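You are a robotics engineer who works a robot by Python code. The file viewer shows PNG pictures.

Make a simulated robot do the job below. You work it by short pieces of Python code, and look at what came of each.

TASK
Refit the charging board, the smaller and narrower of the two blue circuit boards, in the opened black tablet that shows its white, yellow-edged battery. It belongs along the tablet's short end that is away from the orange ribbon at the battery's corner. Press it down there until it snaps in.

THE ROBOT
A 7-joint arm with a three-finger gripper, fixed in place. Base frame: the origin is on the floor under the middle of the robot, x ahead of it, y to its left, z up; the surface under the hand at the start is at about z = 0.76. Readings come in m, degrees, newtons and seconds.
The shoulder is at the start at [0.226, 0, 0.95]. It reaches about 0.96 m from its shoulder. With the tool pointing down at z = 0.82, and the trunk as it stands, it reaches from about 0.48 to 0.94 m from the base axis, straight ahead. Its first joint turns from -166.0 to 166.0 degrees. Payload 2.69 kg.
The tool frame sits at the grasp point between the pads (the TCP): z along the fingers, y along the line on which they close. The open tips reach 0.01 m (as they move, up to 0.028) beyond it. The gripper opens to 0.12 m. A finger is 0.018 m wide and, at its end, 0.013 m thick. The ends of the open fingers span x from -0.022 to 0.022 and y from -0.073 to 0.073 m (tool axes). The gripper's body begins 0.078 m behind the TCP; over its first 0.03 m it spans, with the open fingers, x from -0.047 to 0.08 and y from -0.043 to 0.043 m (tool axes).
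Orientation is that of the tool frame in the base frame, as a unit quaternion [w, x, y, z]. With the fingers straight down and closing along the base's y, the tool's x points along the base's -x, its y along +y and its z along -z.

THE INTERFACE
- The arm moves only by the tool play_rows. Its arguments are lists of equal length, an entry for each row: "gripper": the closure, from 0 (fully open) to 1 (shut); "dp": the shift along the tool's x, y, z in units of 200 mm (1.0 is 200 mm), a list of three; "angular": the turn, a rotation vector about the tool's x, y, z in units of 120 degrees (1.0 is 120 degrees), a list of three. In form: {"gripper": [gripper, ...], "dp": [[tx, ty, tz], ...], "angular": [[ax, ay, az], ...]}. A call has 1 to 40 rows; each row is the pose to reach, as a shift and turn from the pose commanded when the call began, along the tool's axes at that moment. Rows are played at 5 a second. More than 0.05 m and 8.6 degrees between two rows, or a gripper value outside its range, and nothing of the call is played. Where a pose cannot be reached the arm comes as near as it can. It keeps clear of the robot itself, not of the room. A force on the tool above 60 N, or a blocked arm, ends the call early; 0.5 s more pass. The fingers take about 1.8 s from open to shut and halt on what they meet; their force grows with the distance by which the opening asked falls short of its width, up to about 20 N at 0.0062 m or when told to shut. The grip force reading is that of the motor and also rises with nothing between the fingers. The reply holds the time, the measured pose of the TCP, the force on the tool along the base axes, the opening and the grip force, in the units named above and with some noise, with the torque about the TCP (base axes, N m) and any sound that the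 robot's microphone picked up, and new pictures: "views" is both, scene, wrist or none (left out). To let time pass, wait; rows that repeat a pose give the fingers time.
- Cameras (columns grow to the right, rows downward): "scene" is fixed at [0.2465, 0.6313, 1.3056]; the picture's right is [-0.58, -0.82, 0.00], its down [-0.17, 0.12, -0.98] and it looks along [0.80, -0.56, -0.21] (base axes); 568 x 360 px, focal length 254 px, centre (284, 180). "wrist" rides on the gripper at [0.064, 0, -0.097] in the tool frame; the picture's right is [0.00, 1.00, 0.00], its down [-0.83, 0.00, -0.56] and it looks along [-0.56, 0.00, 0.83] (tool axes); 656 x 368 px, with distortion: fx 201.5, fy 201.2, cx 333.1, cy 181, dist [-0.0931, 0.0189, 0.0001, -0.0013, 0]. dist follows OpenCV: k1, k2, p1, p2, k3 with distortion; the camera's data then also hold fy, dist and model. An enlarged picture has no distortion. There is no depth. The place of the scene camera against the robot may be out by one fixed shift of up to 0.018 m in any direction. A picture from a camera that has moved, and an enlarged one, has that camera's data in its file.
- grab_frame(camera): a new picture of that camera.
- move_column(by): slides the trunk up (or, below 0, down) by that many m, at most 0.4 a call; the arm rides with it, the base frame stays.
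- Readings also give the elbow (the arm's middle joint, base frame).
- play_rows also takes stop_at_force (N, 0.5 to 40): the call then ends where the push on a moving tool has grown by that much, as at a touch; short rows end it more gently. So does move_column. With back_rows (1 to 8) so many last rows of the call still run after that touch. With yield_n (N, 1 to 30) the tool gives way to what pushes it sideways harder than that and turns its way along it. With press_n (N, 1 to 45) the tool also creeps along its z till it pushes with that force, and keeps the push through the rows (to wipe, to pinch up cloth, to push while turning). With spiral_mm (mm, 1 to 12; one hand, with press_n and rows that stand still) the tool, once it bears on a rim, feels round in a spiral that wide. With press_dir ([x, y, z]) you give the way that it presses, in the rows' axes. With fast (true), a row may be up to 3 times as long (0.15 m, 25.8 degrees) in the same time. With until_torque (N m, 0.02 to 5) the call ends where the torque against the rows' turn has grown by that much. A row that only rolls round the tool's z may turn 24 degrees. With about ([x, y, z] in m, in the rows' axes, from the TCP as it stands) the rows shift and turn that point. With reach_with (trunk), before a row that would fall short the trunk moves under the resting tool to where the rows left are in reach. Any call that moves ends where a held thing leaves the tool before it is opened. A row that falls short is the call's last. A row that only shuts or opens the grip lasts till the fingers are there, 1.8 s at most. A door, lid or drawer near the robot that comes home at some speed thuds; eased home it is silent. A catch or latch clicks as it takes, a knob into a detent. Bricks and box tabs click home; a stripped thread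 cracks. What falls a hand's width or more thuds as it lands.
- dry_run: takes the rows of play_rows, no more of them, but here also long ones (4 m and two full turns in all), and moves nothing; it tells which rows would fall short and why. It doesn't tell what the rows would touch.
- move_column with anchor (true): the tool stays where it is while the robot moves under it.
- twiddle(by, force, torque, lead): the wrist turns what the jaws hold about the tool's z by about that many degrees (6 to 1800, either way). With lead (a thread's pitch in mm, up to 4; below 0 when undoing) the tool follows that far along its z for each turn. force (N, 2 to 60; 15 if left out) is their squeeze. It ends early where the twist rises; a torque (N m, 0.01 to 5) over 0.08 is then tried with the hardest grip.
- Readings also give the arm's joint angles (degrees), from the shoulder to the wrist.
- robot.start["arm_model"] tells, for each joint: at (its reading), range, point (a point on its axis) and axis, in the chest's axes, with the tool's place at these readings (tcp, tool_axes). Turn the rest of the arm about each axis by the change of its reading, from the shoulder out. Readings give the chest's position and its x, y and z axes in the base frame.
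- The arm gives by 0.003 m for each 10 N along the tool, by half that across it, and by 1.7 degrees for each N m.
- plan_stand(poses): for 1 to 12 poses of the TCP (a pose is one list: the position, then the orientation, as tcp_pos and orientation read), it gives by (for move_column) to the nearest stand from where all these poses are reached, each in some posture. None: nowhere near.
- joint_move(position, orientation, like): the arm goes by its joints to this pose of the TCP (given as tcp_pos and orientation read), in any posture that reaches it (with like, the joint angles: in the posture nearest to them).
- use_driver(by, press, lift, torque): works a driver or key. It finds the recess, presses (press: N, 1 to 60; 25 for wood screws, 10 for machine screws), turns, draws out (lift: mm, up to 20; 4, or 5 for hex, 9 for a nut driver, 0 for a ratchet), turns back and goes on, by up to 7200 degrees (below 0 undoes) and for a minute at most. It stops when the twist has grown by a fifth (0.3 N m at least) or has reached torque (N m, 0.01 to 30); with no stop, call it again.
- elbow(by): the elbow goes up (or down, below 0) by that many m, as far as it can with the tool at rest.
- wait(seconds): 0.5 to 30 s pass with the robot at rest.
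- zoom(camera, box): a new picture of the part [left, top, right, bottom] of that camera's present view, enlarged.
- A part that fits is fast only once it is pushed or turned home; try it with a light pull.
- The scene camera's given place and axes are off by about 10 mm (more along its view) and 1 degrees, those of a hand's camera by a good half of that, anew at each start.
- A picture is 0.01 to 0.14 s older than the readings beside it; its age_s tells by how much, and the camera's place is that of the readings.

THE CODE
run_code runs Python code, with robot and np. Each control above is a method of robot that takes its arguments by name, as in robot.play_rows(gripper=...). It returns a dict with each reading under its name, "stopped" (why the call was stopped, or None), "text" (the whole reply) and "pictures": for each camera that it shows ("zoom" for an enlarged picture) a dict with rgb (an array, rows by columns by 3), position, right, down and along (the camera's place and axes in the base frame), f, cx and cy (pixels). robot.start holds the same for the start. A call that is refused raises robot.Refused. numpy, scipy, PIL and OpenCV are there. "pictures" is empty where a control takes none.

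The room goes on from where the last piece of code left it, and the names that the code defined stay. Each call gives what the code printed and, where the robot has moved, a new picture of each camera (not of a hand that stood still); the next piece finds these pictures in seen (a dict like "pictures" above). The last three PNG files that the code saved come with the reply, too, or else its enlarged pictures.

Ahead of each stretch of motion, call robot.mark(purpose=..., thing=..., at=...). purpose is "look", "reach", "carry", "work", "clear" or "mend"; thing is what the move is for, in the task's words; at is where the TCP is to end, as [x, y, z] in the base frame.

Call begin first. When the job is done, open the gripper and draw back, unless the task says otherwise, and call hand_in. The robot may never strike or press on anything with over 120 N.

Request:
begin()

```text
The code runs in /workdir/runs/start0.
time_s: 0.0
tcp_pos: [0.5239, 0.2335, 1.0414]
orientation: [0.001, -0.001, 1.0, 0.0]
ft_force: [-0.3, -0.6, -1.3]
ft_torque: [0.02, -0.01, 0.01]
finger_gap: 0.1199
grasp_force: 0.0
joint angles: [20.2, 112.3, -54.9, 103.8, -56.8, 115.2, -81.7]
elbow: [0.5384, -0.0825, 1.1029]
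trunk travel left (down, up): [-0.527, 0.086]
chest position: [0.1263, -0.0005, 0.9498]
chest axes: [[1.0, 0.0004, 0.0], [-0.0004, 1.0, 0.0], [0.0, 0.0, 1.0]]
at 0 s; pictures: scene, wrist
```

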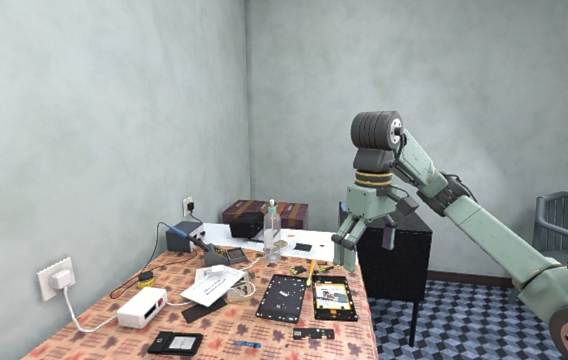

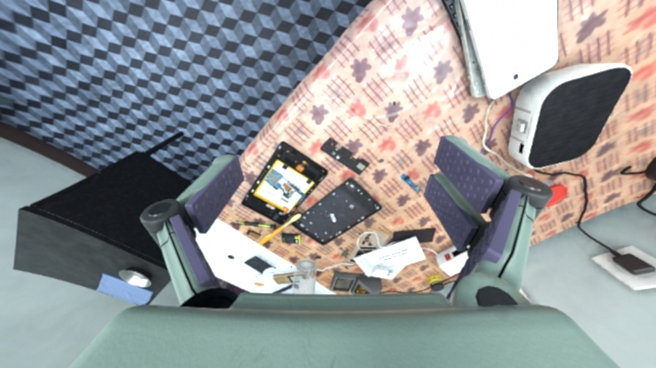

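```python
print(robot.start.keys())
for k,v in robot.start['pictures'].items():
    print(k, {a:b for a,b in v.items() if a!='rgb'})
print(robot.start['arm_model'])
from PIL import Image
def save(p,name):
    Image.fromarray(p['rgb'].astype(np.uint8)).save(name)
z1=robot.zoom(camera='scene',box=[220,250,380,360]); p=z1['pictures']['zoom']; print({a:b for a,b in p.items() if a!='rgb'}, p['rgb'].shape); save(p,'a.png')
z2=robot.zoom(camera='wrist',box=[230,125,350,235]); p=z2['pictures']['zoom']; print({a:b for a,b in p.items() if a!='rgb'}, p['rgb'].shape); save(p,'b.png')
z3=robot.zoom(camera='wrist',box=[380,155,440,210]); p=z3['pictures']['zoom']; print({a:b for a,b in p.items() if a!='rgb'}, p['rgb'].shape); save(p,'c.png')
```

```text
dict_keys(['stopped', 'text', 'time_s', 'tcp_pos', 'orientation', 'ft_force', 'ft_torque', 'finger_gap', 'grasp_force', 'joint angles', 'elbow', 'trunk travel left (down, up)', 'chest position', 'chest axes', 'pictures', 'arm_model'])
scene {'position': array([0.2465, 0.6313, 1.3056]), 'right': array([-0.577 , -0.8168,  0.    ]), 'down': array([-0.1722,  0.1217, -0.9775]), 'along': array([ 0.7984, -0.564 , -0.2109]), 'f': 254.2, 'cx': 284.0, 'cy': 180.0, 'age_s': 0.025}
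wrist {'position': array([0.4608, 0.2334, 1.1373]), 'right': array([-6.5e-03,  1.0e+00, -3.0e-04]), 'down': array([0.8312, 0.0056, 0.556 ]), 'along': array([ 0.556 ,  0.0033, -0.8312]), 'f': 201.5, 'cx': 333.1, 'cy': 181.0, 'fy': 201.2, 'dist': array([-0.0931,  0.0189,  0.0001, -0.0013,  0.    ]), 'model': 'radial', 'age_s': 0.035}
{'at': [20.17, 112.32, -54.92, 103.79, -56.81, 115.16, -81.66], 'range': [[-164.0, 164.0], [-66.0, 124.0], [-147.0, 147.0], [2.0, 147.0], [-164.0, 164.0], [-115.0, 115.0], [-172.0, 172.0]], 'point': [[0.1, 0.0, 0.1], [0.1, 0.0, 0.0], [0.1938, -0.0345, 0.041], [0.4153, -0.0851, 0.1555], [0.4306, 0.0142, 0.222], [0.3983, 0.2333, 0.3262], [0.3983, 0.2334, 0.2562]], 'axis': [[0.0, 0.0, -1.0], [-0.3449, -0.9386, 0.0], [0.8683, -0.319, 0.3797], [-0.4899, -0.4322, 0.7571], [-0.1318, 0.8952, 0.4258], [-0.9893, -0.1456, -0.0002], [0.0001, 0.0006, -1.0]], 'slides': [False, False, False, False, False, False, False], 'tcp': [0.3983, 0.2335, 0.0908], 'tool_axes': [[-1.0, -0.0006, -0.0001], [-0.0006, 1.0, 0.0006], [0.0001, 0.0006, -1.0]]}
{'position': array([0.2465, 0.6313, 1.3056]), 'right': array([-0.577 , -0.8168,  0.    ]), 'down': array([-0.1722,  0.1217, -0.9775]), 'along': array([ 0.7984, -0.564 , -0.2109]), 'f': 831.9, 'cx': 231.6, 'cy': -229.1, 'age_s': 0.025} (360, 568, 3)
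{'position': array([0.4608, 0.2334, 1.1373]), 'right': array([-6.5e-03,  1.0e+00, -3.0e-04]), 'down': array([0.8312, 0.0056, 0.556 ]), 'along': array([ 0.556 ,  0.0033, -0.8312]), 'f': 662.0, 'cx': 474.4, 'cy': 189.9, 'age_s': 0.035} (373, 656, 3)
{'position': array([0.4608, 0.2334, 1.1373]), 'right': array([-6.5e-03,  1.0e+00, -3.0e-04]), 'down': array([0.8312, 0.0056, 0.556 ]), 'along': array([ 0.556 ,  0.0033, -0.8312]), 'f': 1325.2, 'cx': -189.7, 'cy': 176.4, 'age_s': 0.035} (373, 656, 3)
at 0 s; pictures: a.png, b.png, c.png
```

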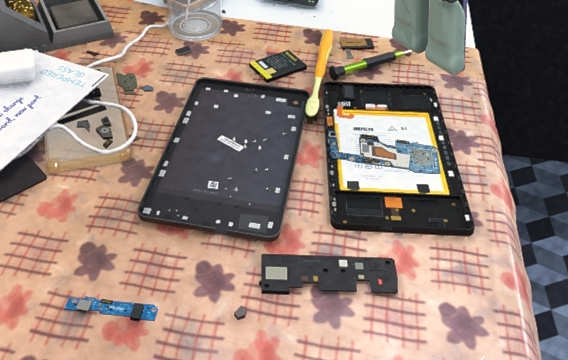

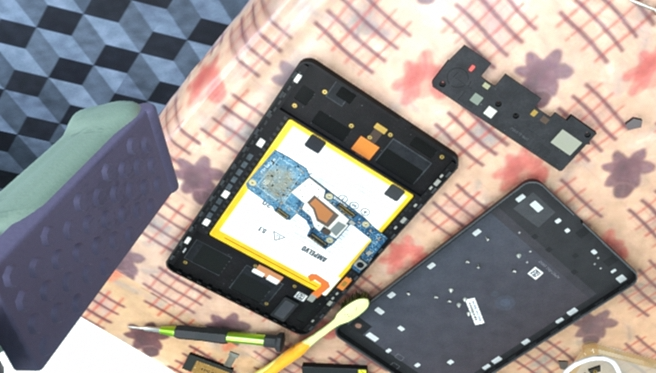

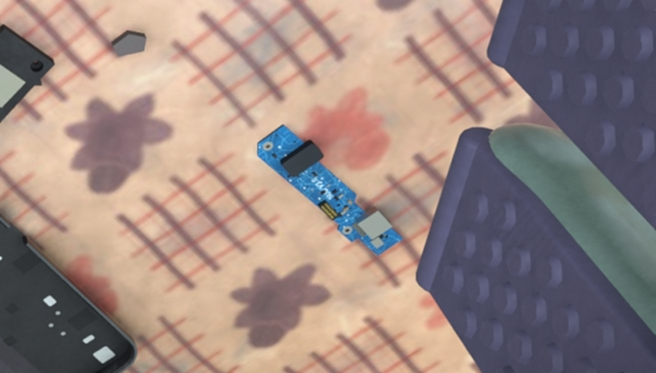

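```python
def zoom(cam,box,name,scale=None):
    z=robot.zoom(camera=cam,box=box); p=z['pictures']['zoom']
    im=Image.fromarray(p['rgb'].astype(np.uint8))
    if scale: im=im.resize((int(im.width*scale),int(im.height*scale)),Image.LANCZOS)
    im.save(name); print(name,{a:b for a,b in p.items() if a in('f','cx','cy')},p['rgb'].shape)
    return p
W0a=zoom('wrist',[270,135,335,185],'a.png',2)
W0b=zoom('wrist',[392,170,432,198],'b.png',2)
S0a=zoom('scene',[305,295,365,330],'c.png',2)
```

```text
a.png {'f': 1483.4, 'cx': 555.9, 'cy': 343.3} (373, 656, 3)
b.png {'f': 2620.8, 'cx': -718.5, 'cy': 146.5} (373, 656, 3)
c.png {'f': 2406.4, 'cx': -198.8, 'cy': -1074.3} (360, 568, 3)
at 0 s; pictures: a.png, b.png, c.png
```

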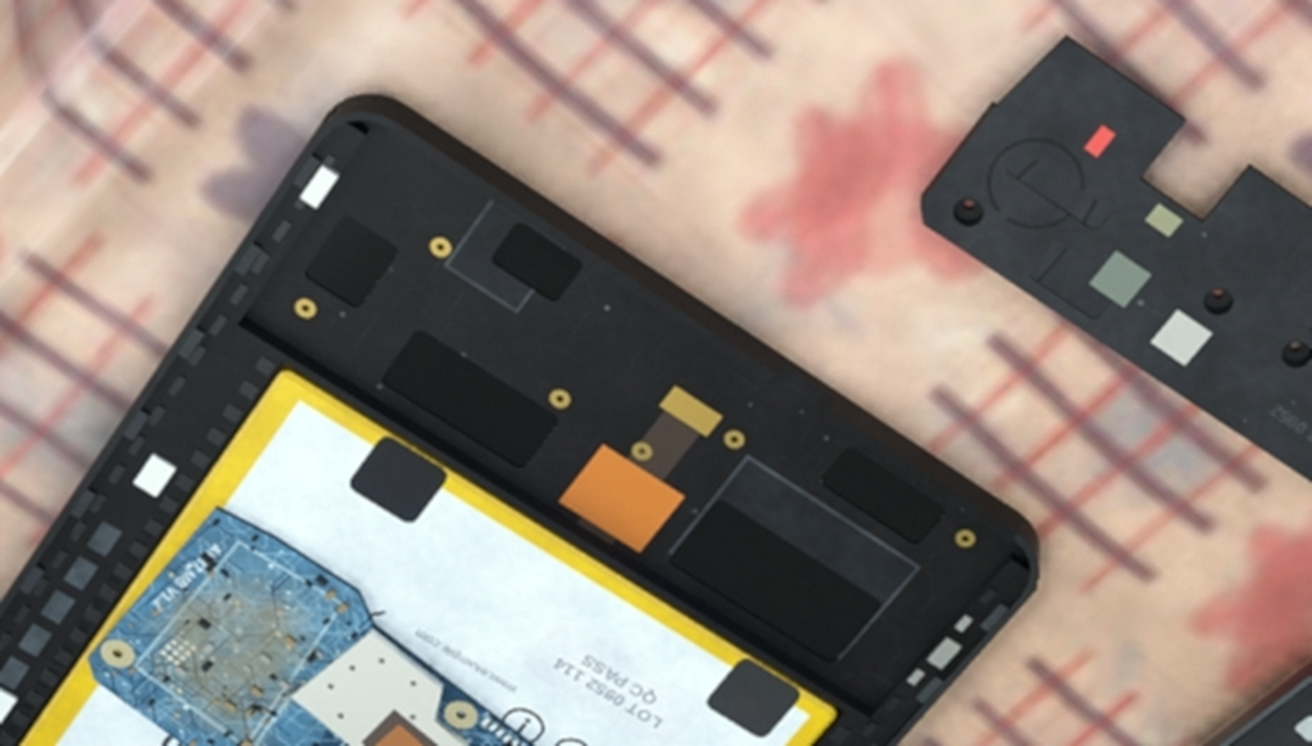

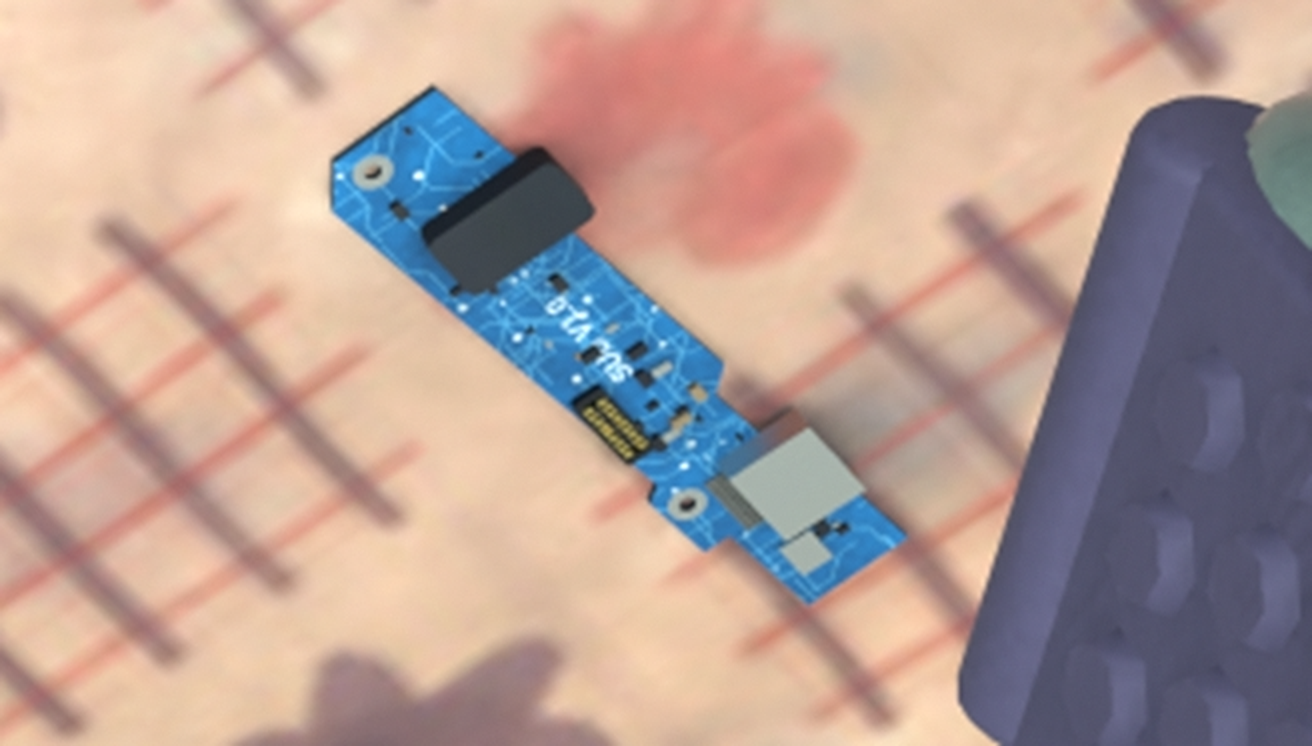

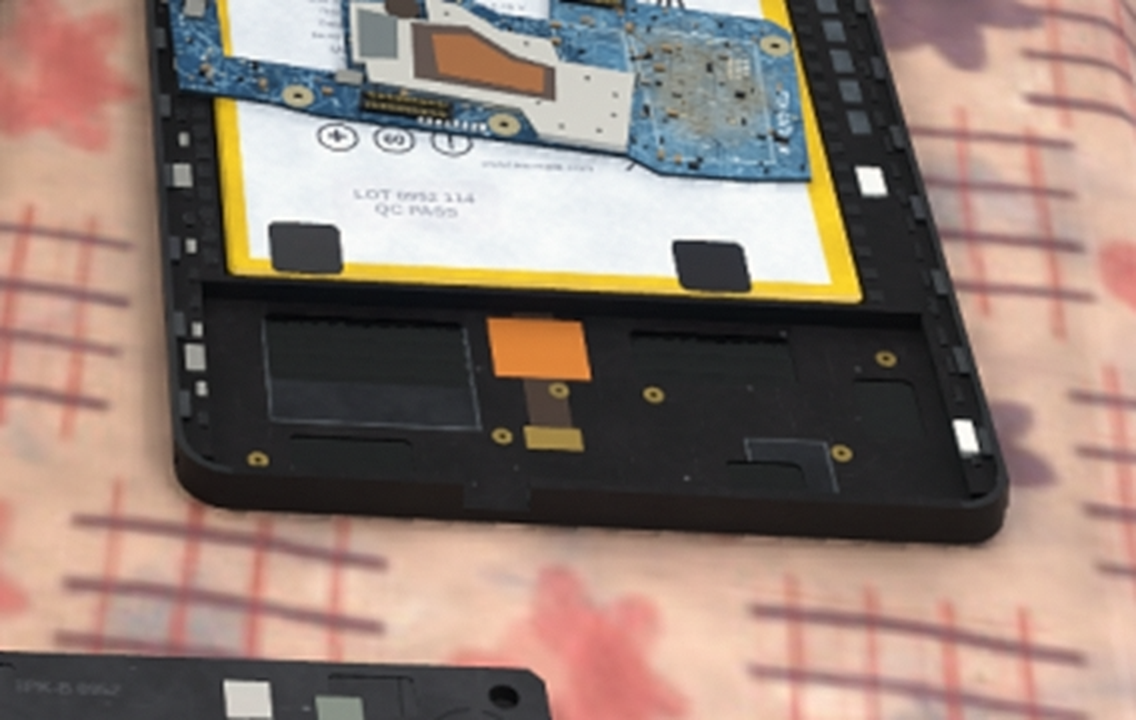

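```python
S0b=zoom('scene',[228,332,268,357],'a.png',2)
def ray(p,u,v,s=1):
    u=(u+0.5)/s-0.5; v=(v+0.5)/s-0.5
    d=np.array(p['along'])+np.array(p['right'])*(u-p['cx'])/p['f']+np.array(p['down'])*(v-p['cy'])/p['f']
    return np.array(p['position']),d/np.linalg.norm(d)
def onz(p,u,v,z,s=1):
    o,d=ray(p,u,v,s); return o+d*(z-o[2])/d[2]
def tri(rays):
    A=np.zeros((3,3));b=np.zeros(3)
    for o,d in rays:
        M=np.eye(3)-np.outer(d,d);A+=M;b+=M@o
    x=np.linalg.solve(A,b)
    return x,[np.linalg.norm((np.eye(3)-np.outer(d,d))@(x-o)) for o,d in rays]
def proj(p,X,s=1):
    d=np.array(X)-p['position']; w=d@p['along']
    u=p['cx']+p['f']*(d@p['right'])/w; v=p['cy']+p['f']*(d@p['down'])/w
    return np.array([(u+.5)*s-.5,(v+.5)*s-.5])
np.set_printoptions(precision=4,suppress=True)
pairs={'A':((440,247),(841,453)),'B':((734,439),(502,436)),'C':((965,539),(258,459)),'D':((305,308),(885,358)),'E':((559,399),(653,394)),'F':((641,451),(559,390))}
for k,(w,s) in pairs.items():
    print(k,tri([ray(W0a,*w,2),ray(S0a,*s,2)]), onz(W0a,*w,0.763,2), onz(S0a,*s,0.763,2))
for w in [(372,171),(687,504)]:
    print(onz(W0b,*w,0.762,2))
```

```text
a.png {'f': 3609.6, 'cx': 795.2, 'cy': -2155.9} (360, 568, 3)
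A (array([0.6203, 0.1527, 0.8062]), [np.float64(0.002114984580994223), np.float64(0.0021149845809942587)]) [0.6387 0.1416 0.763 ] [0.6553 0.1113 0.763 ]
B (array([0.6505, 0.1868, 0.8031]), [np.float64(0.0037784648767531432), np.float64(0.003778464876753069)]) [0.6686 0.1802 0.763 ] [0.6876 0.151  0.763 ]
C (array([0.6681, 0.2163, 0.8005]), [np.float64(0.004769197322826481), np.float64(0.004769197322826572)]) [0.6851 0.2131 0.763 ] [0.7057 0.1848 0.763 ]
D (array([0.6272, 0.1358, 0.8089]), [np.float64(0.001953825063290392), np.float64(0.0019538250632903944)]) [0.6481 0.1216 0.763 ] [0.6648 0.09   0.763 ]
E (array([0.6428, 0.1652, 0.8054]), [np.float64(0.0031104158072377715), np.float64(0.003110415807237966)]) [0.6623 0.1557 0.763 ] [0.6804 0.1255 0.763 ]
F (array([0.6513, 0.1749, 0.8045]), [np.float64(0.0035437765511870762), np.float64(0.003543776551187471)]) [0.6707 0.1667 0.763 ] [0.6894 0.1367 0.763 ]
[0.6983 0.3882 0.762 ]
[0.733 0.423 0.762]
at 0 s; pictures: a.png
```

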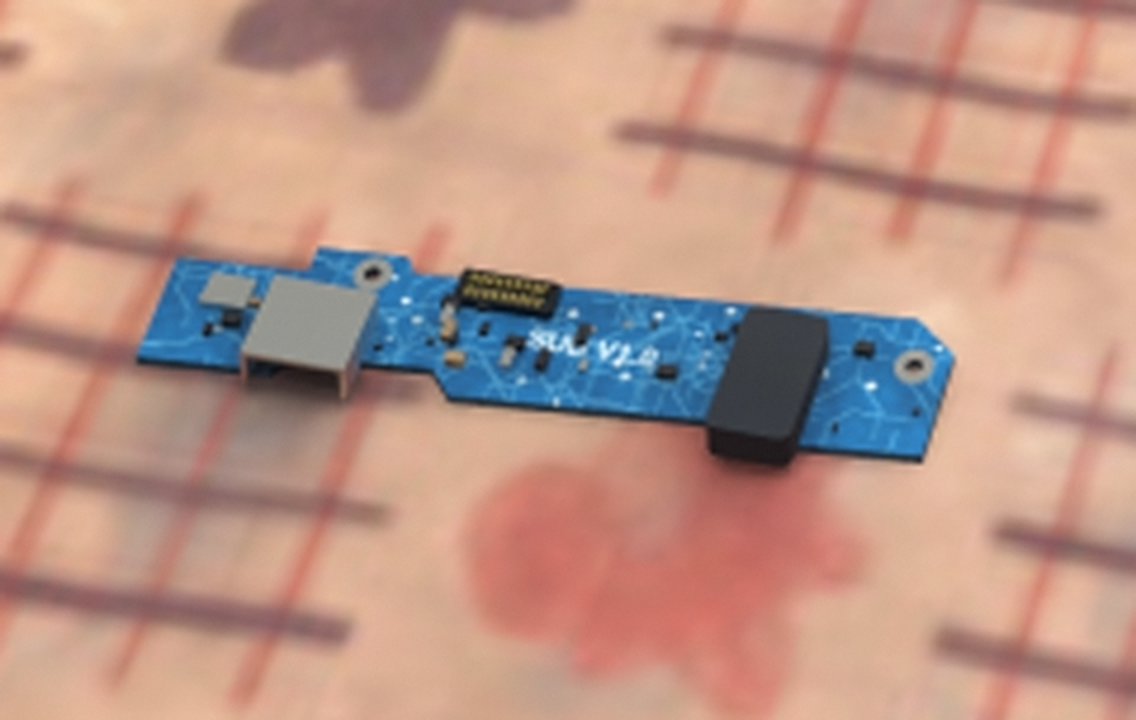

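```python
S0c=zoom('scene',[320,190,430,280],'a.png',2)
W0c=zoom('wrist',[410,125,560,260],'b.png',2)
S0d=zoom('scene',[325,308,360,328],'c.png',2)
for w,s in [((372,171),(913,365)),((687,504),(372,272))]:
    print(tri([ray(W0b,*w,2),ray(S0b,*s,2)]))
```

```text
a.png {'f': 1016.8, 'cx': -80.0, 'cy': -40.0} (360, 568, 3)
b.png {'f': 495.6, 'cx': -82.2, 'cy': 154.5} (373, 656, 3)
c.png {'f': 4067.1, 'cx': -652.0, 'cy': -2028.0} (360, 568, 3)
(array([0.6911, 0.3812, 0.7876]), [np.float64(0.007819182058803139), np.float64(0.007819182058803154)])
(array([0.7252, 0.4146, 0.7872]), [np.float64(0.008630388157037722), np.float64(0.008630388157037757)])
at 0 s; pictures: a.png, b.png, c.png
```

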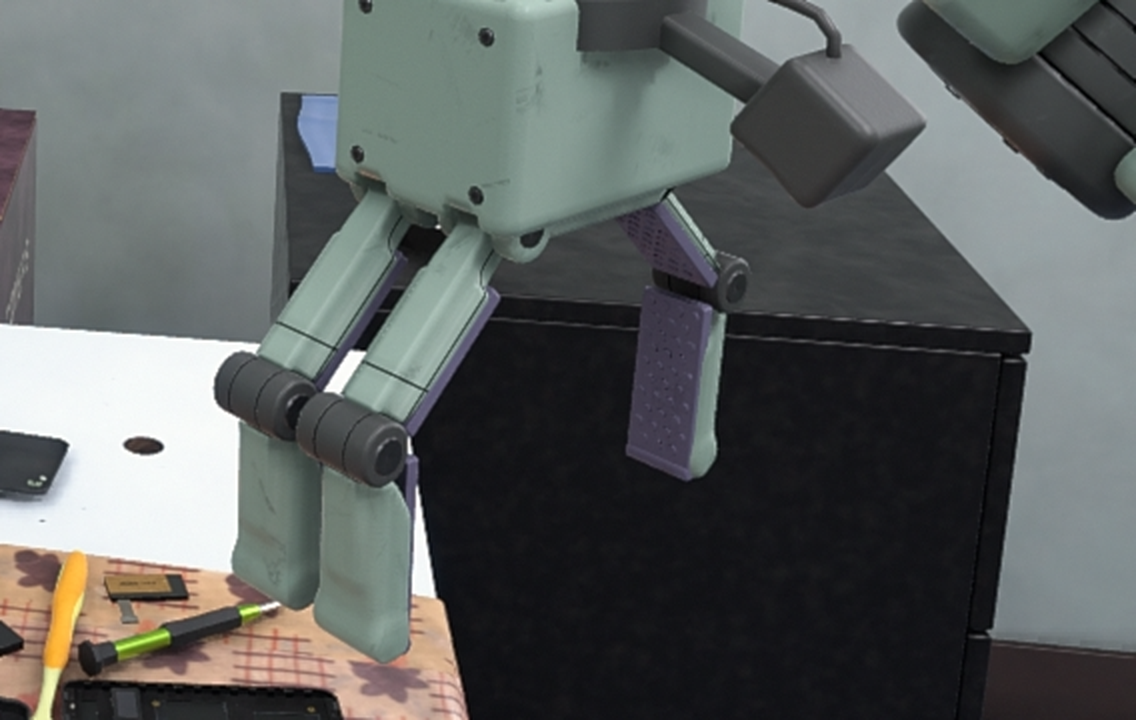

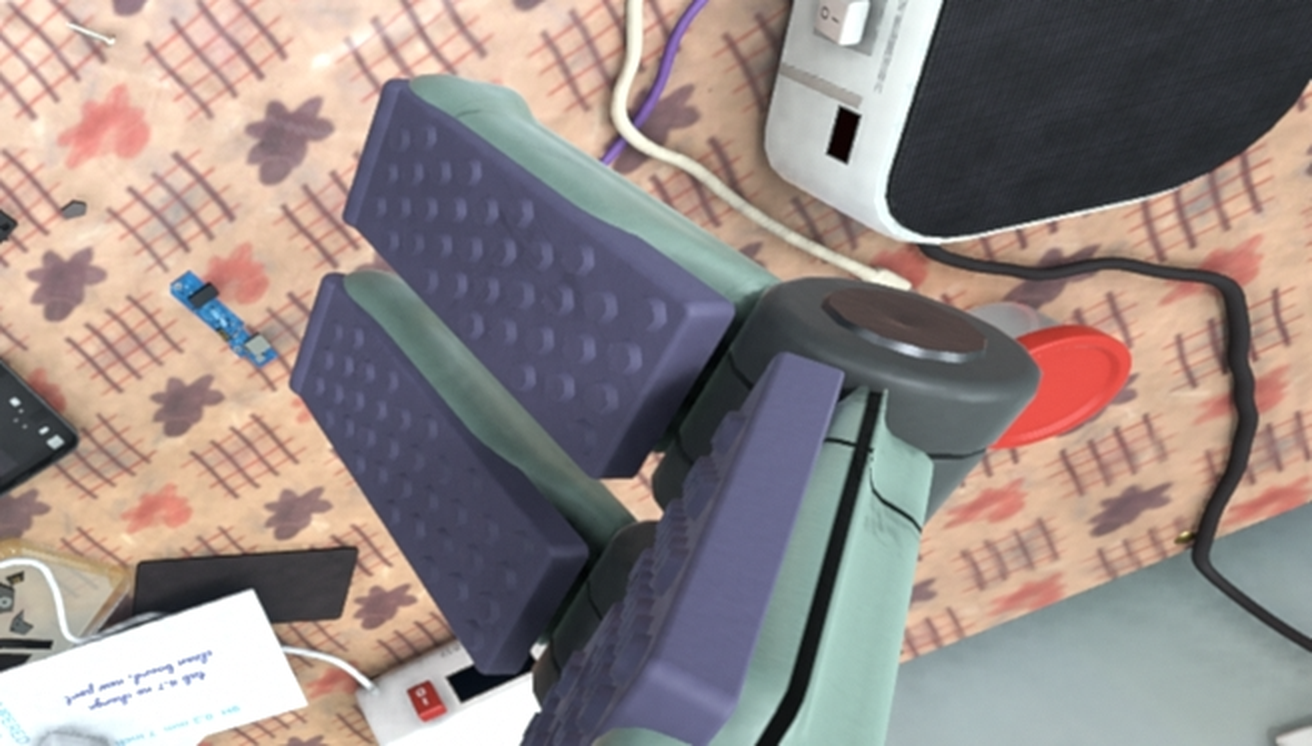

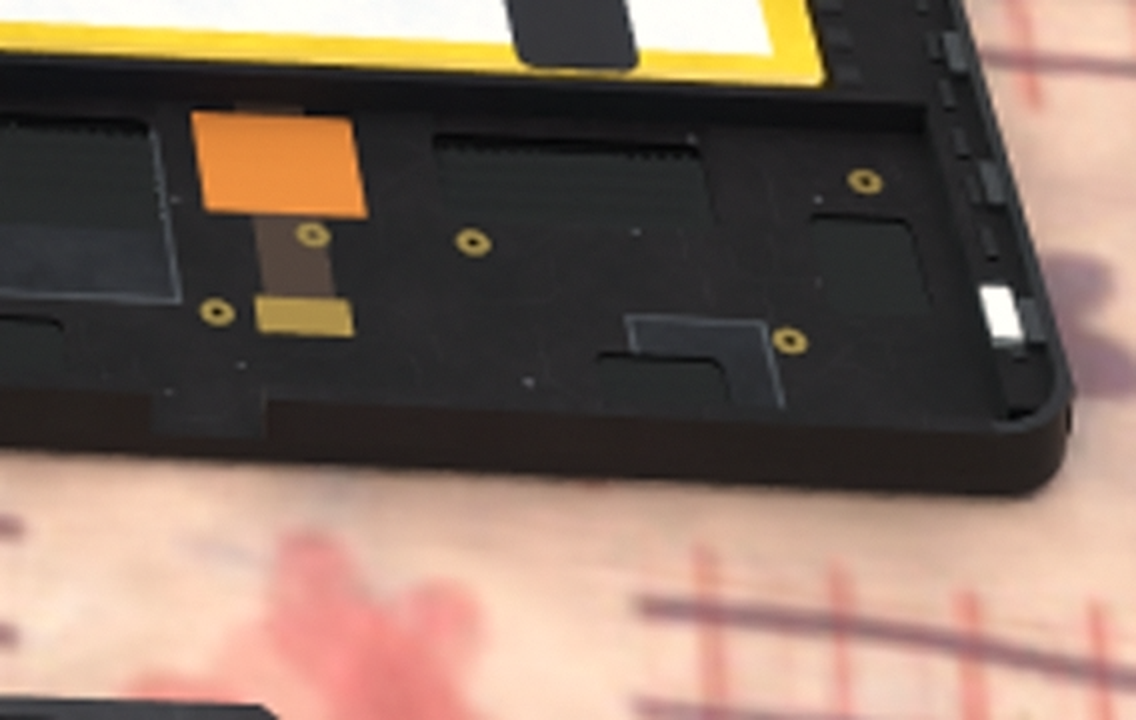

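```python
import cv2
def tiles(cam,boxes):
    return [robot.zoom(camera=cam,box=list(b))['pictures']['zoom'] for b in boxes]
boxes=[(x,y,x+110,y+62) for x in range(210,500,95) for y in range(10,260,54)]
V={}
V[0]=dict(tcp=np.array(robot.start['tcp_pos']),q=np.array(robot.start['orientation']),tiles=tiles('wrist',boxes))
print(len(boxes), [t['position'] for t in V[0]['tiles'][:4]], [t['along'] for t in V[0]['tiles'][:4]])
def rect(p,origin,ang,z,xr,yr,ppm=15):
    a=np.radians(ang); ex=np.array([np.cos(a),np.sin(a),0]); ey=np.array([-np.sin(a),np.cos(a),0])
    xs=np.arange(xr[0],xr[1],1/ppm); ys=np.arange(yr[1],yr[0],-1/ppm)
    X,Y=np.meshgrid(xs,ys)
    P=np.array([origin[0],origin[1],z])+X[...,None]*ex/1000+Y[...,None]*ey/1000
    d=P-p['position']; w=d@p['along']
    u=p['cx']+p['f']*(d@p['right'])/w; v=p['cy']+p['f']*(d@p['down'])/w
    im=cv2.remap(p['rgb'].astype(np.uint8),u.astype(np.float32),v.astype(np.float32),cv2.INTER_CUBIC)
    return im
def grid(im,xr,yr,ppm=15,step=5):
    im=im.copy(); ov=im.copy()
    for x in range(int(np.ceil(xr[0]/step))*step,int(xr[1])+1,step):
        c=int(round((x-xr[0])*ppm)); cv2.line(ov,(c,0),(c,im.shape[0]),(0,255,0),1); cv2.putText(im,str(x),(c+2,12),0,0.4,(255,255,0),1); cv2.putText(ov,str(x),(c+2,12),0,0.4,(255,255,0),1)
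    for y in range(int(np.ceil(yr[0]/step))*step,int(yr[1])+1,step):
        r=int(round((yr[1]-y)*ppm)); cv2.line(ov,(0,r),(im.shape[1],r),(0,255,0),1); cv2.putText(im,str(y),(2,r-2),0,0.4,(255,255,0),1);cv2.putText(ov,str(y),(2,r-2),0,0.4,(255,255,0),1)
    return cv2.addWeighted(im,0.7,ov,0.3,0)
def gam(im,g=0.55): return (255*(im/255.)**g).astype(np.uint8)
h1=onz(W0b,372,171,0.762,2);h2=onz(W0b,687,504,0.762,2)
ang=np.degrees(np.arctan2(*(h2-h1)[1::-1]));print(ang)
xr=(-12,70);yr=(-10,20)
Image.fromarray(grid(rect(W0b,h1,ang,0.762,xr,yr),xr,yr)).save('a.png')
A=onz(W0a,440,247,0.762,2);B=onz(W0a,734,439,0.762,2)
ang2=np.degrees(np.arctan2(*(B-A)[1::-1]));print(ang2)
yr=(-25,25)
Image.fromarray(grid(gam(rect(W0a,A,ang2,0.762,xr,yr)),xr,yr)).save('b.png')
```

```text
20 [array([0.4608, 0.2334, 1.1373]), array([0.4608, 0.2334, 1.1373]), array([0.4608, 0.2334, 1.1373]), array([0.4608, 0.2334, 1.1373])] [array([ 0.556 ,  0.0033, -0.8312]), array([ 0.556 ,  0.0033, -0.8312]), array([ 0.556 ,  0.0033, -0.8312]), array([ 0.556 ,  0.0033, -0.8312])]
45.09675755765568
52.22886180779721
at 0 s; pictures: a.png, b.png
```

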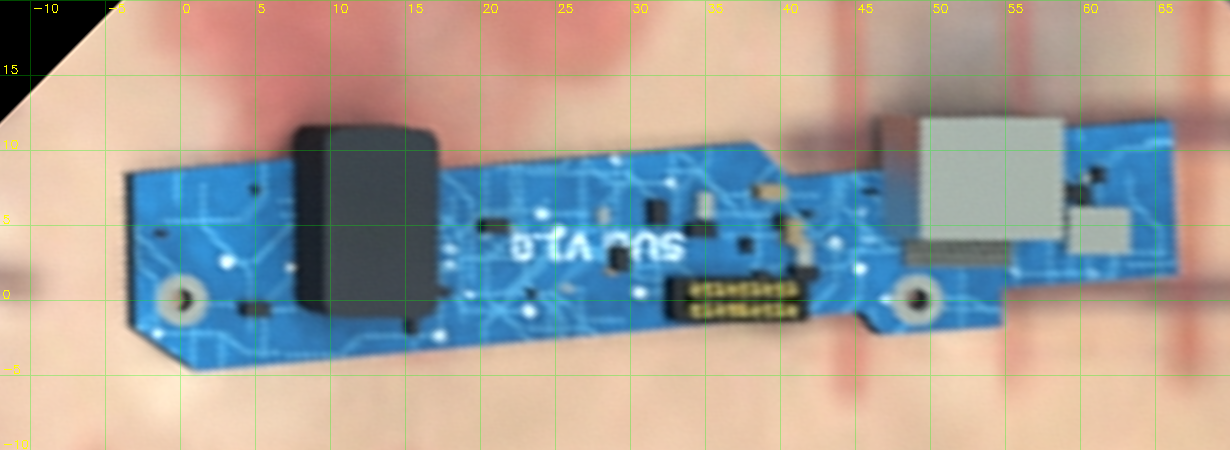

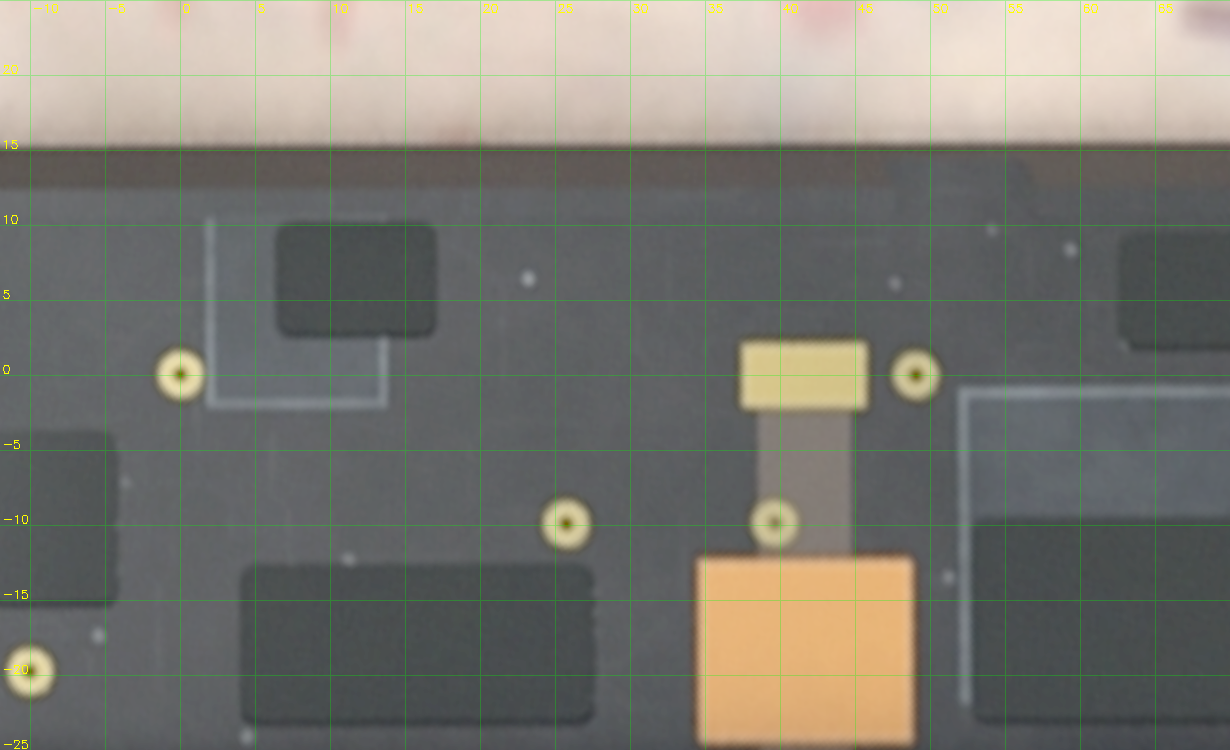

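```python
from scipy.spatial.transform import Rotation as Rot
def Rq(q): return Rot.from_quat([q[1],q[2],q[3],q[0]])
def Rdown(yaw): return Rot.from_euler('z',yaw,degrees=True)*Rot.from_matrix(np.diag([-1.,1,-1]))
st=dict(r=robot.start,g=0.0)
def mkrows(pos,R,g=None,n=None,via=None,vmax=0.035,wmax=6.0):
    r=st['r']; p0=np.array(r['tcp_pos']); R0=Rq(r['orientation']); g0=st['g']; g=g0 if g is None else g
    pos=np.array(pos); rv=(R0.inv()*R).as_rotvec() if R is not None else np.zeros(3)
    ts=np.linspace(0,1,201)[:,None]
    if via is None: path=p0+(pos-p0)*ts
    else:
        c1,c2=map(np.array,via); path=(1-ts)**3*p0+3*(1-ts)**2*ts*c1+3*(1-ts)*ts**2*c2+ts**3*pos
    L=np.r_[0,np.cumsum(np.linalg.norm(np.diff(path,axis=0),axis=1))]+np.arange(201)*1e-12
    if n is None: n=int(max(2,np.ceil(1.5*L[-1]/vmax),np.ceil(1.5*np.degrees(np.linalg.norm(rv))/wmax)))
    G=[];D=[];Aa=[]
    for i in range(1,n+1):
        t=i/n; s=t*t*(3-2*t)
        P=np.array([np.interp(s*L[-1],L,path[:,k]) for k in range(3)])
        G.append(float(g0+(g-g0)*t)); D.append((R0.inv().apply(P-p0)/0.2).tolist()); Aa.append((np.degrees(rv)*s/120).tolist())
    return dict(gripper=G,dp=D,angular=Aa)
def play(rows,**kw):
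    r=robot.play_rows(**rows,**kw); st['r']=r; st['g']=rows['gripper'][-1]; print(r['text']); return r
tgt=[0.711,0.407,0.885]
rows=mkrows(tgt,Rdown(46),g=0.8)
print(len(rows['dp']),robot.dry_run(**rows)['text'])
```

```text
13 every row is in reach
at 0 s; pictures: scene, wrist
```

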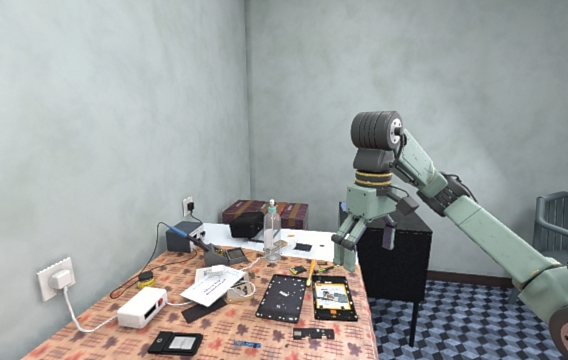

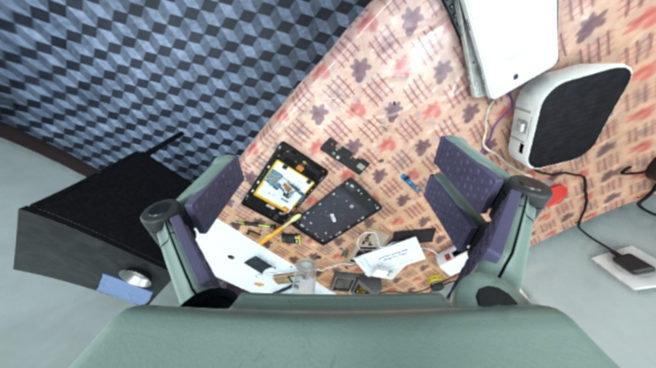

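```python
robot.mark(purpose='reach',thing='charging board',at=tgt)
r=play(rows)
```

```text
time_s: 2.9
tcp_pos: [0.7098, 0.4053, 0.8832]
orientation: [-0.002, -0.391, 0.92, 0.003]
ft_force: [0.5, 0.5, 0.1]
ft_torque: [0.0, 0.02, 0.02]
finger_gap: 0.0245
grasp_force: 0.2
joint angles: [-8.1, 103.8, -83.6, 61.6, -80.4, 101.9, -154.4]
elbow: [0.5658, 0.0832, 1.0384]
joints allow a turn about the tool's z of: [330.0, -10.0]
trunk travel left (down, up): [-0.527, 0.086]
chest position: [0.1265, 0.0001, 0.9487]
chest axes: [[1.0, 0.0, -0.0001], [0.0, 1.0, 0.0], [0.0001, 0.0, 1.0]]
at 3 s; pictures: scene, wrist
```

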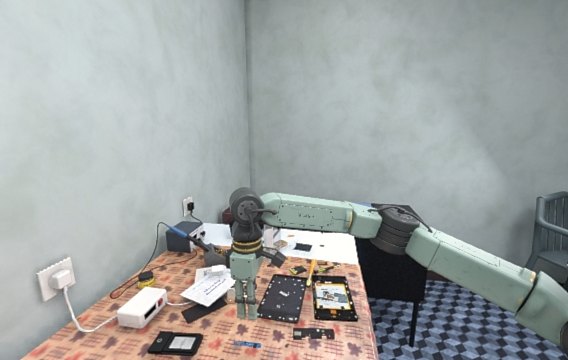

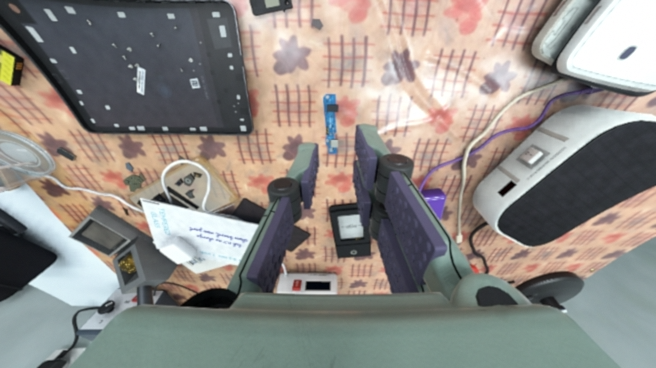

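```python
W1b=zoom('wrist',[280,88,380,160],'a.png',2)
W1f=zoom('wrist',[285,115,385,175],'b.png',2)
S1=zoom('scene',[215,285,285,355],'c.png',2)
boxes=[(x,y,x+110,y+62) for x in range(100,500,95) for y in range(0,200,54)]
V[1]=dict(tcp=np.array(r['tcp_pos']),q=np.array(r['orientation']),tiles=tiles('wrist',boxes))
print({a:b for a,b in W1b.items() if a!='rgb'})
print([t['position'] for t in V[1]['tiles'][::5]])
for yaw in (52,58):
    print(robot.dry_run(**mkrows([0.652,0.166,0.80],Rdown(yaw)))['text'])
g=robot.grab_frame(camera='wrist'); print(g.keys(), g['text'])
```

```text
a.png {'f': 1009.0, 'cx': 343.5, 'cy': 478.5} (373, 656, 3)
b.png {'f': 1228.0, 'cx': 315.4, 'cy': 409.7} (373, 656, 3)
c.png {'f': 1307.3, 'cx': 458.9, 'cy': -540.0} (360, 568, 3)
{'position': array([0.6664, 0.3601, 0.9815]), 'right': array([-0.7219,  0.6919,  0.007 ]), 'down': array([0.5784, 0.5978, 0.5551]), 'along': array([ 0.3799,  0.4048, -0.8318]), 'f': 1009.0, 'cx': 343.5, 'cy': 478.5, 'age_s': 0.027}
[array([0.6664, 0.3601, 0.9815]), array([0.6664, 0.3601, 0.9815]), array([0.6664, 0.3601, 0.9815]), array([0.6664, 0.3601, 0.9815])]
every row is in reach
every row is in reach
dict_keys(['stopped', 'text', 'taken', 'pictures']) taken
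at 3 s; pictures: scene, wrist, a.png, b.png, c.png
```

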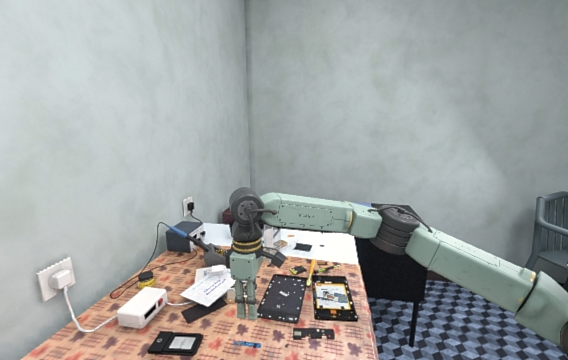

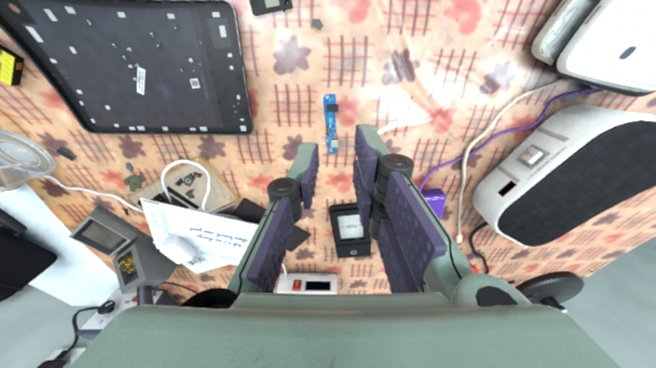

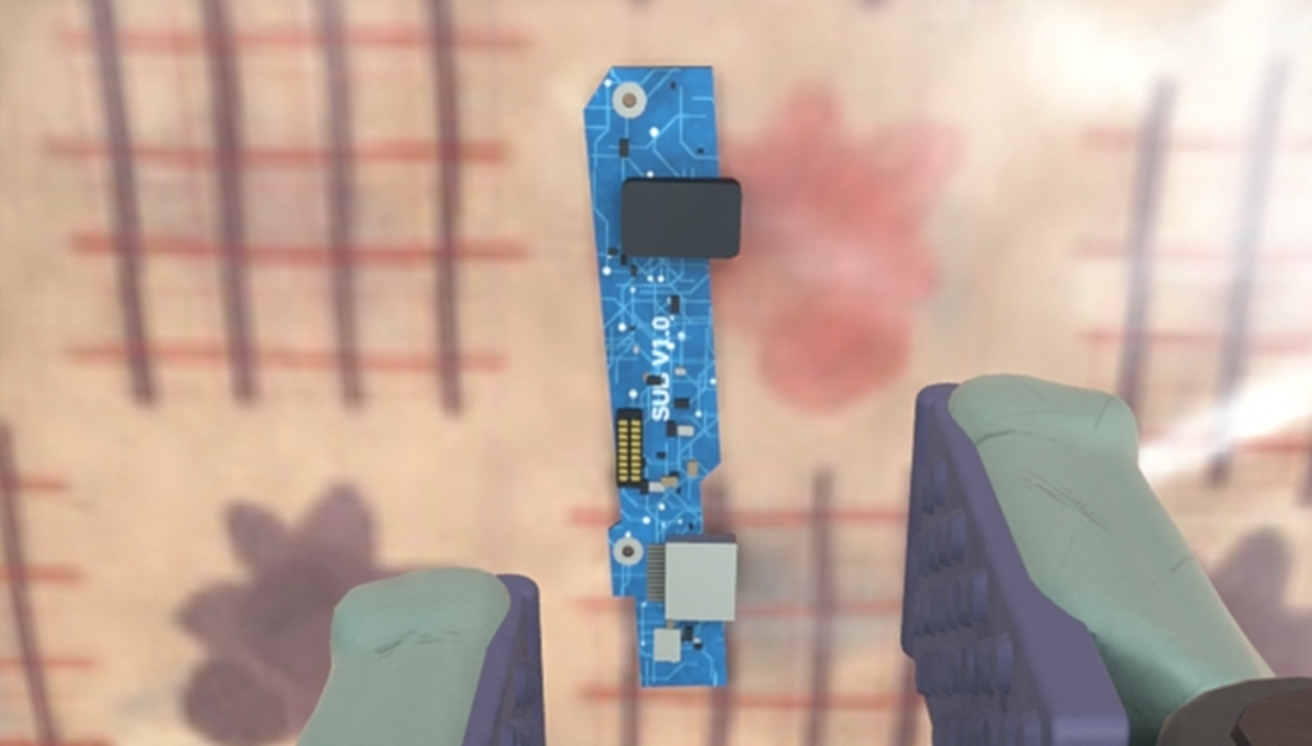

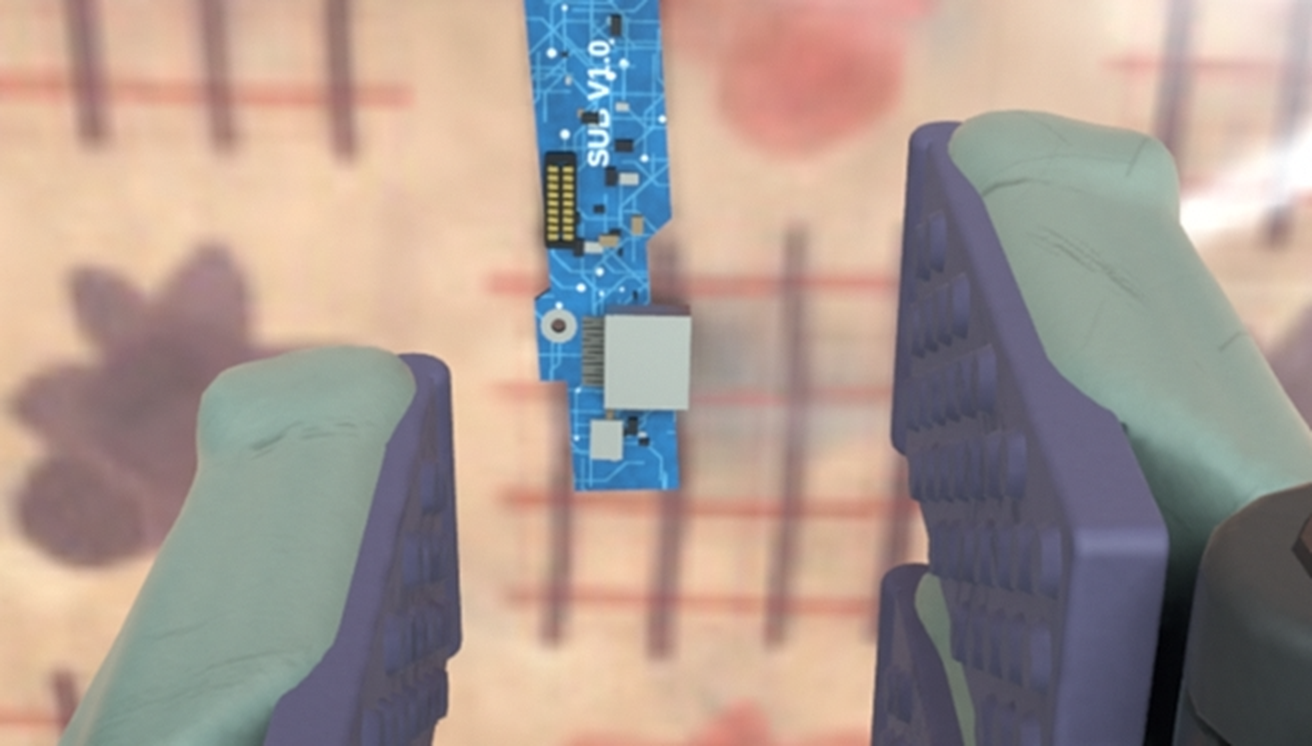

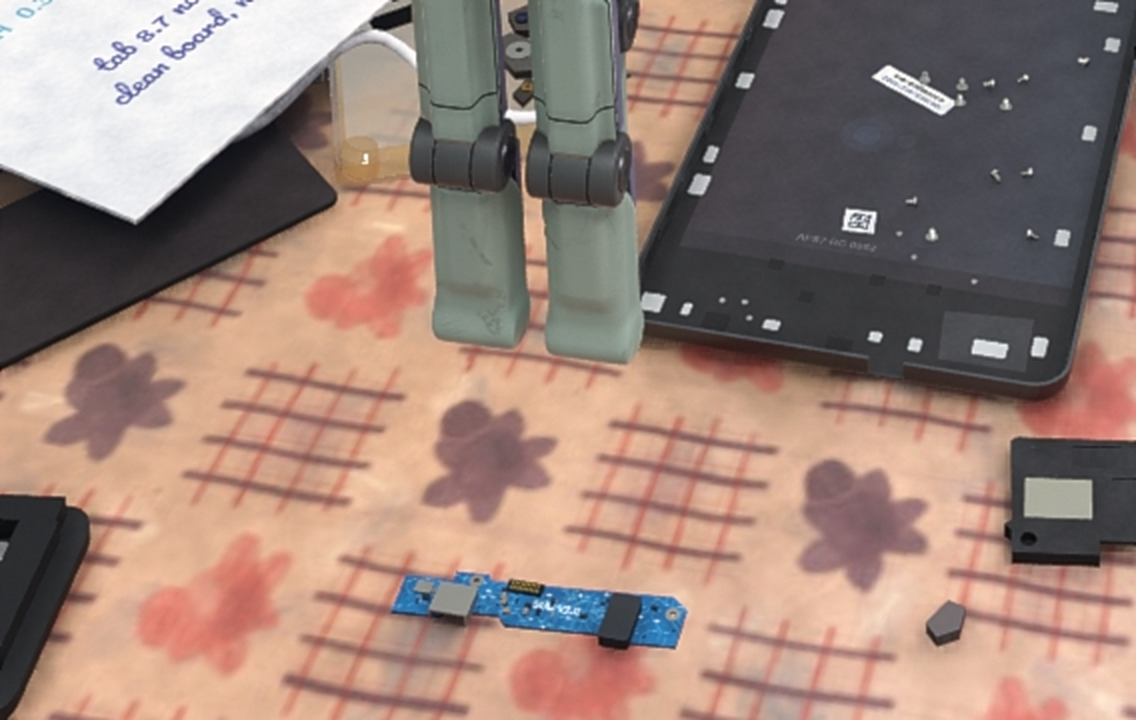

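```python
for w0,w1 in [((372,171),(629,100)),((687,504),(628,551))]:
    print(tri([ray(W0b,*w0,2),ray(W1b,*w1,2)]))
def mosaic(tl,z,xr,yr,ppm=3):
    xs=np.arange(xr[0],xr[1],0.001/ppm); ys=np.arange(yr[1],yr[0],-0.001/ppm)
    X,Y=np.meshgrid(xs,ys); P=np.stack([X,Y,np.full_like(X,z)],-1)
    out=np.zeros(X.shape+(3,),np.uint8); best=np.zeros(X.shape)
    for p in tl:
        d=P-p['position']; w=d@p['along']
        u=p['cx']+p['f']*(d@p['right'])/w; v=p['cy']+p['f']*(d@p['down'])/w
        H,Wd=p['rgb'].shape[:2]
        m=np.minimum(np.minimum(u,Wd-1-u),np.minimum(v,H-1-v)); m[w<=0]=-1
        im=cv2.remap(p['rgb'].astype(np.uint8),u.astype(np.float32),v.astype(np.float32),cv2.INTER_LINEAR)
        s=m>best; out[s]=im[s]; best[s]=m[s]
    return out,P
xr=(0.56,0.88);yr=(0.22,0.58)
m0,P=mosaic(V[0]['tiles'],0.762,xr,yr); m1,_=mosaic(V[1]['tiles'],0.762,xr,yr)
Image.fromarray(np.hstack([m0,m1])).save('a.png')
for k in V:
    t=V[k]['tiles'][0]; R=Rq(V[k]['q']); print(R.inv().apply(t['position']-V[k]['tcp']), R.inv().apply(t['right']),R.inv().apply(t['down']),R.inv().apply(t['along']))
```

```text
(array([0.6978, 0.3873, 0.7631]), [np.float64(0.0005071335580900559), np.float64(0.0005071335580899163)])
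(array([0.7318, 0.4214, 0.764 ]), [np.float64(0.0005596625186859584), np.float64(0.0005596625186860929)])
[ 0.0629  0.     -0.096 ] [0.0045 1.     0.0003] [-0.8323  0.0039 -0.5543] [-0.5543  0.0022  0.8323]
[ 0.0628  0.0006 -0.0982] [0.0029 1.     0.0001] [-0.8311  0.0024 -0.5562] [-0.5562  0.0015  0.8311]
at 3 s; pictures: a.png
```

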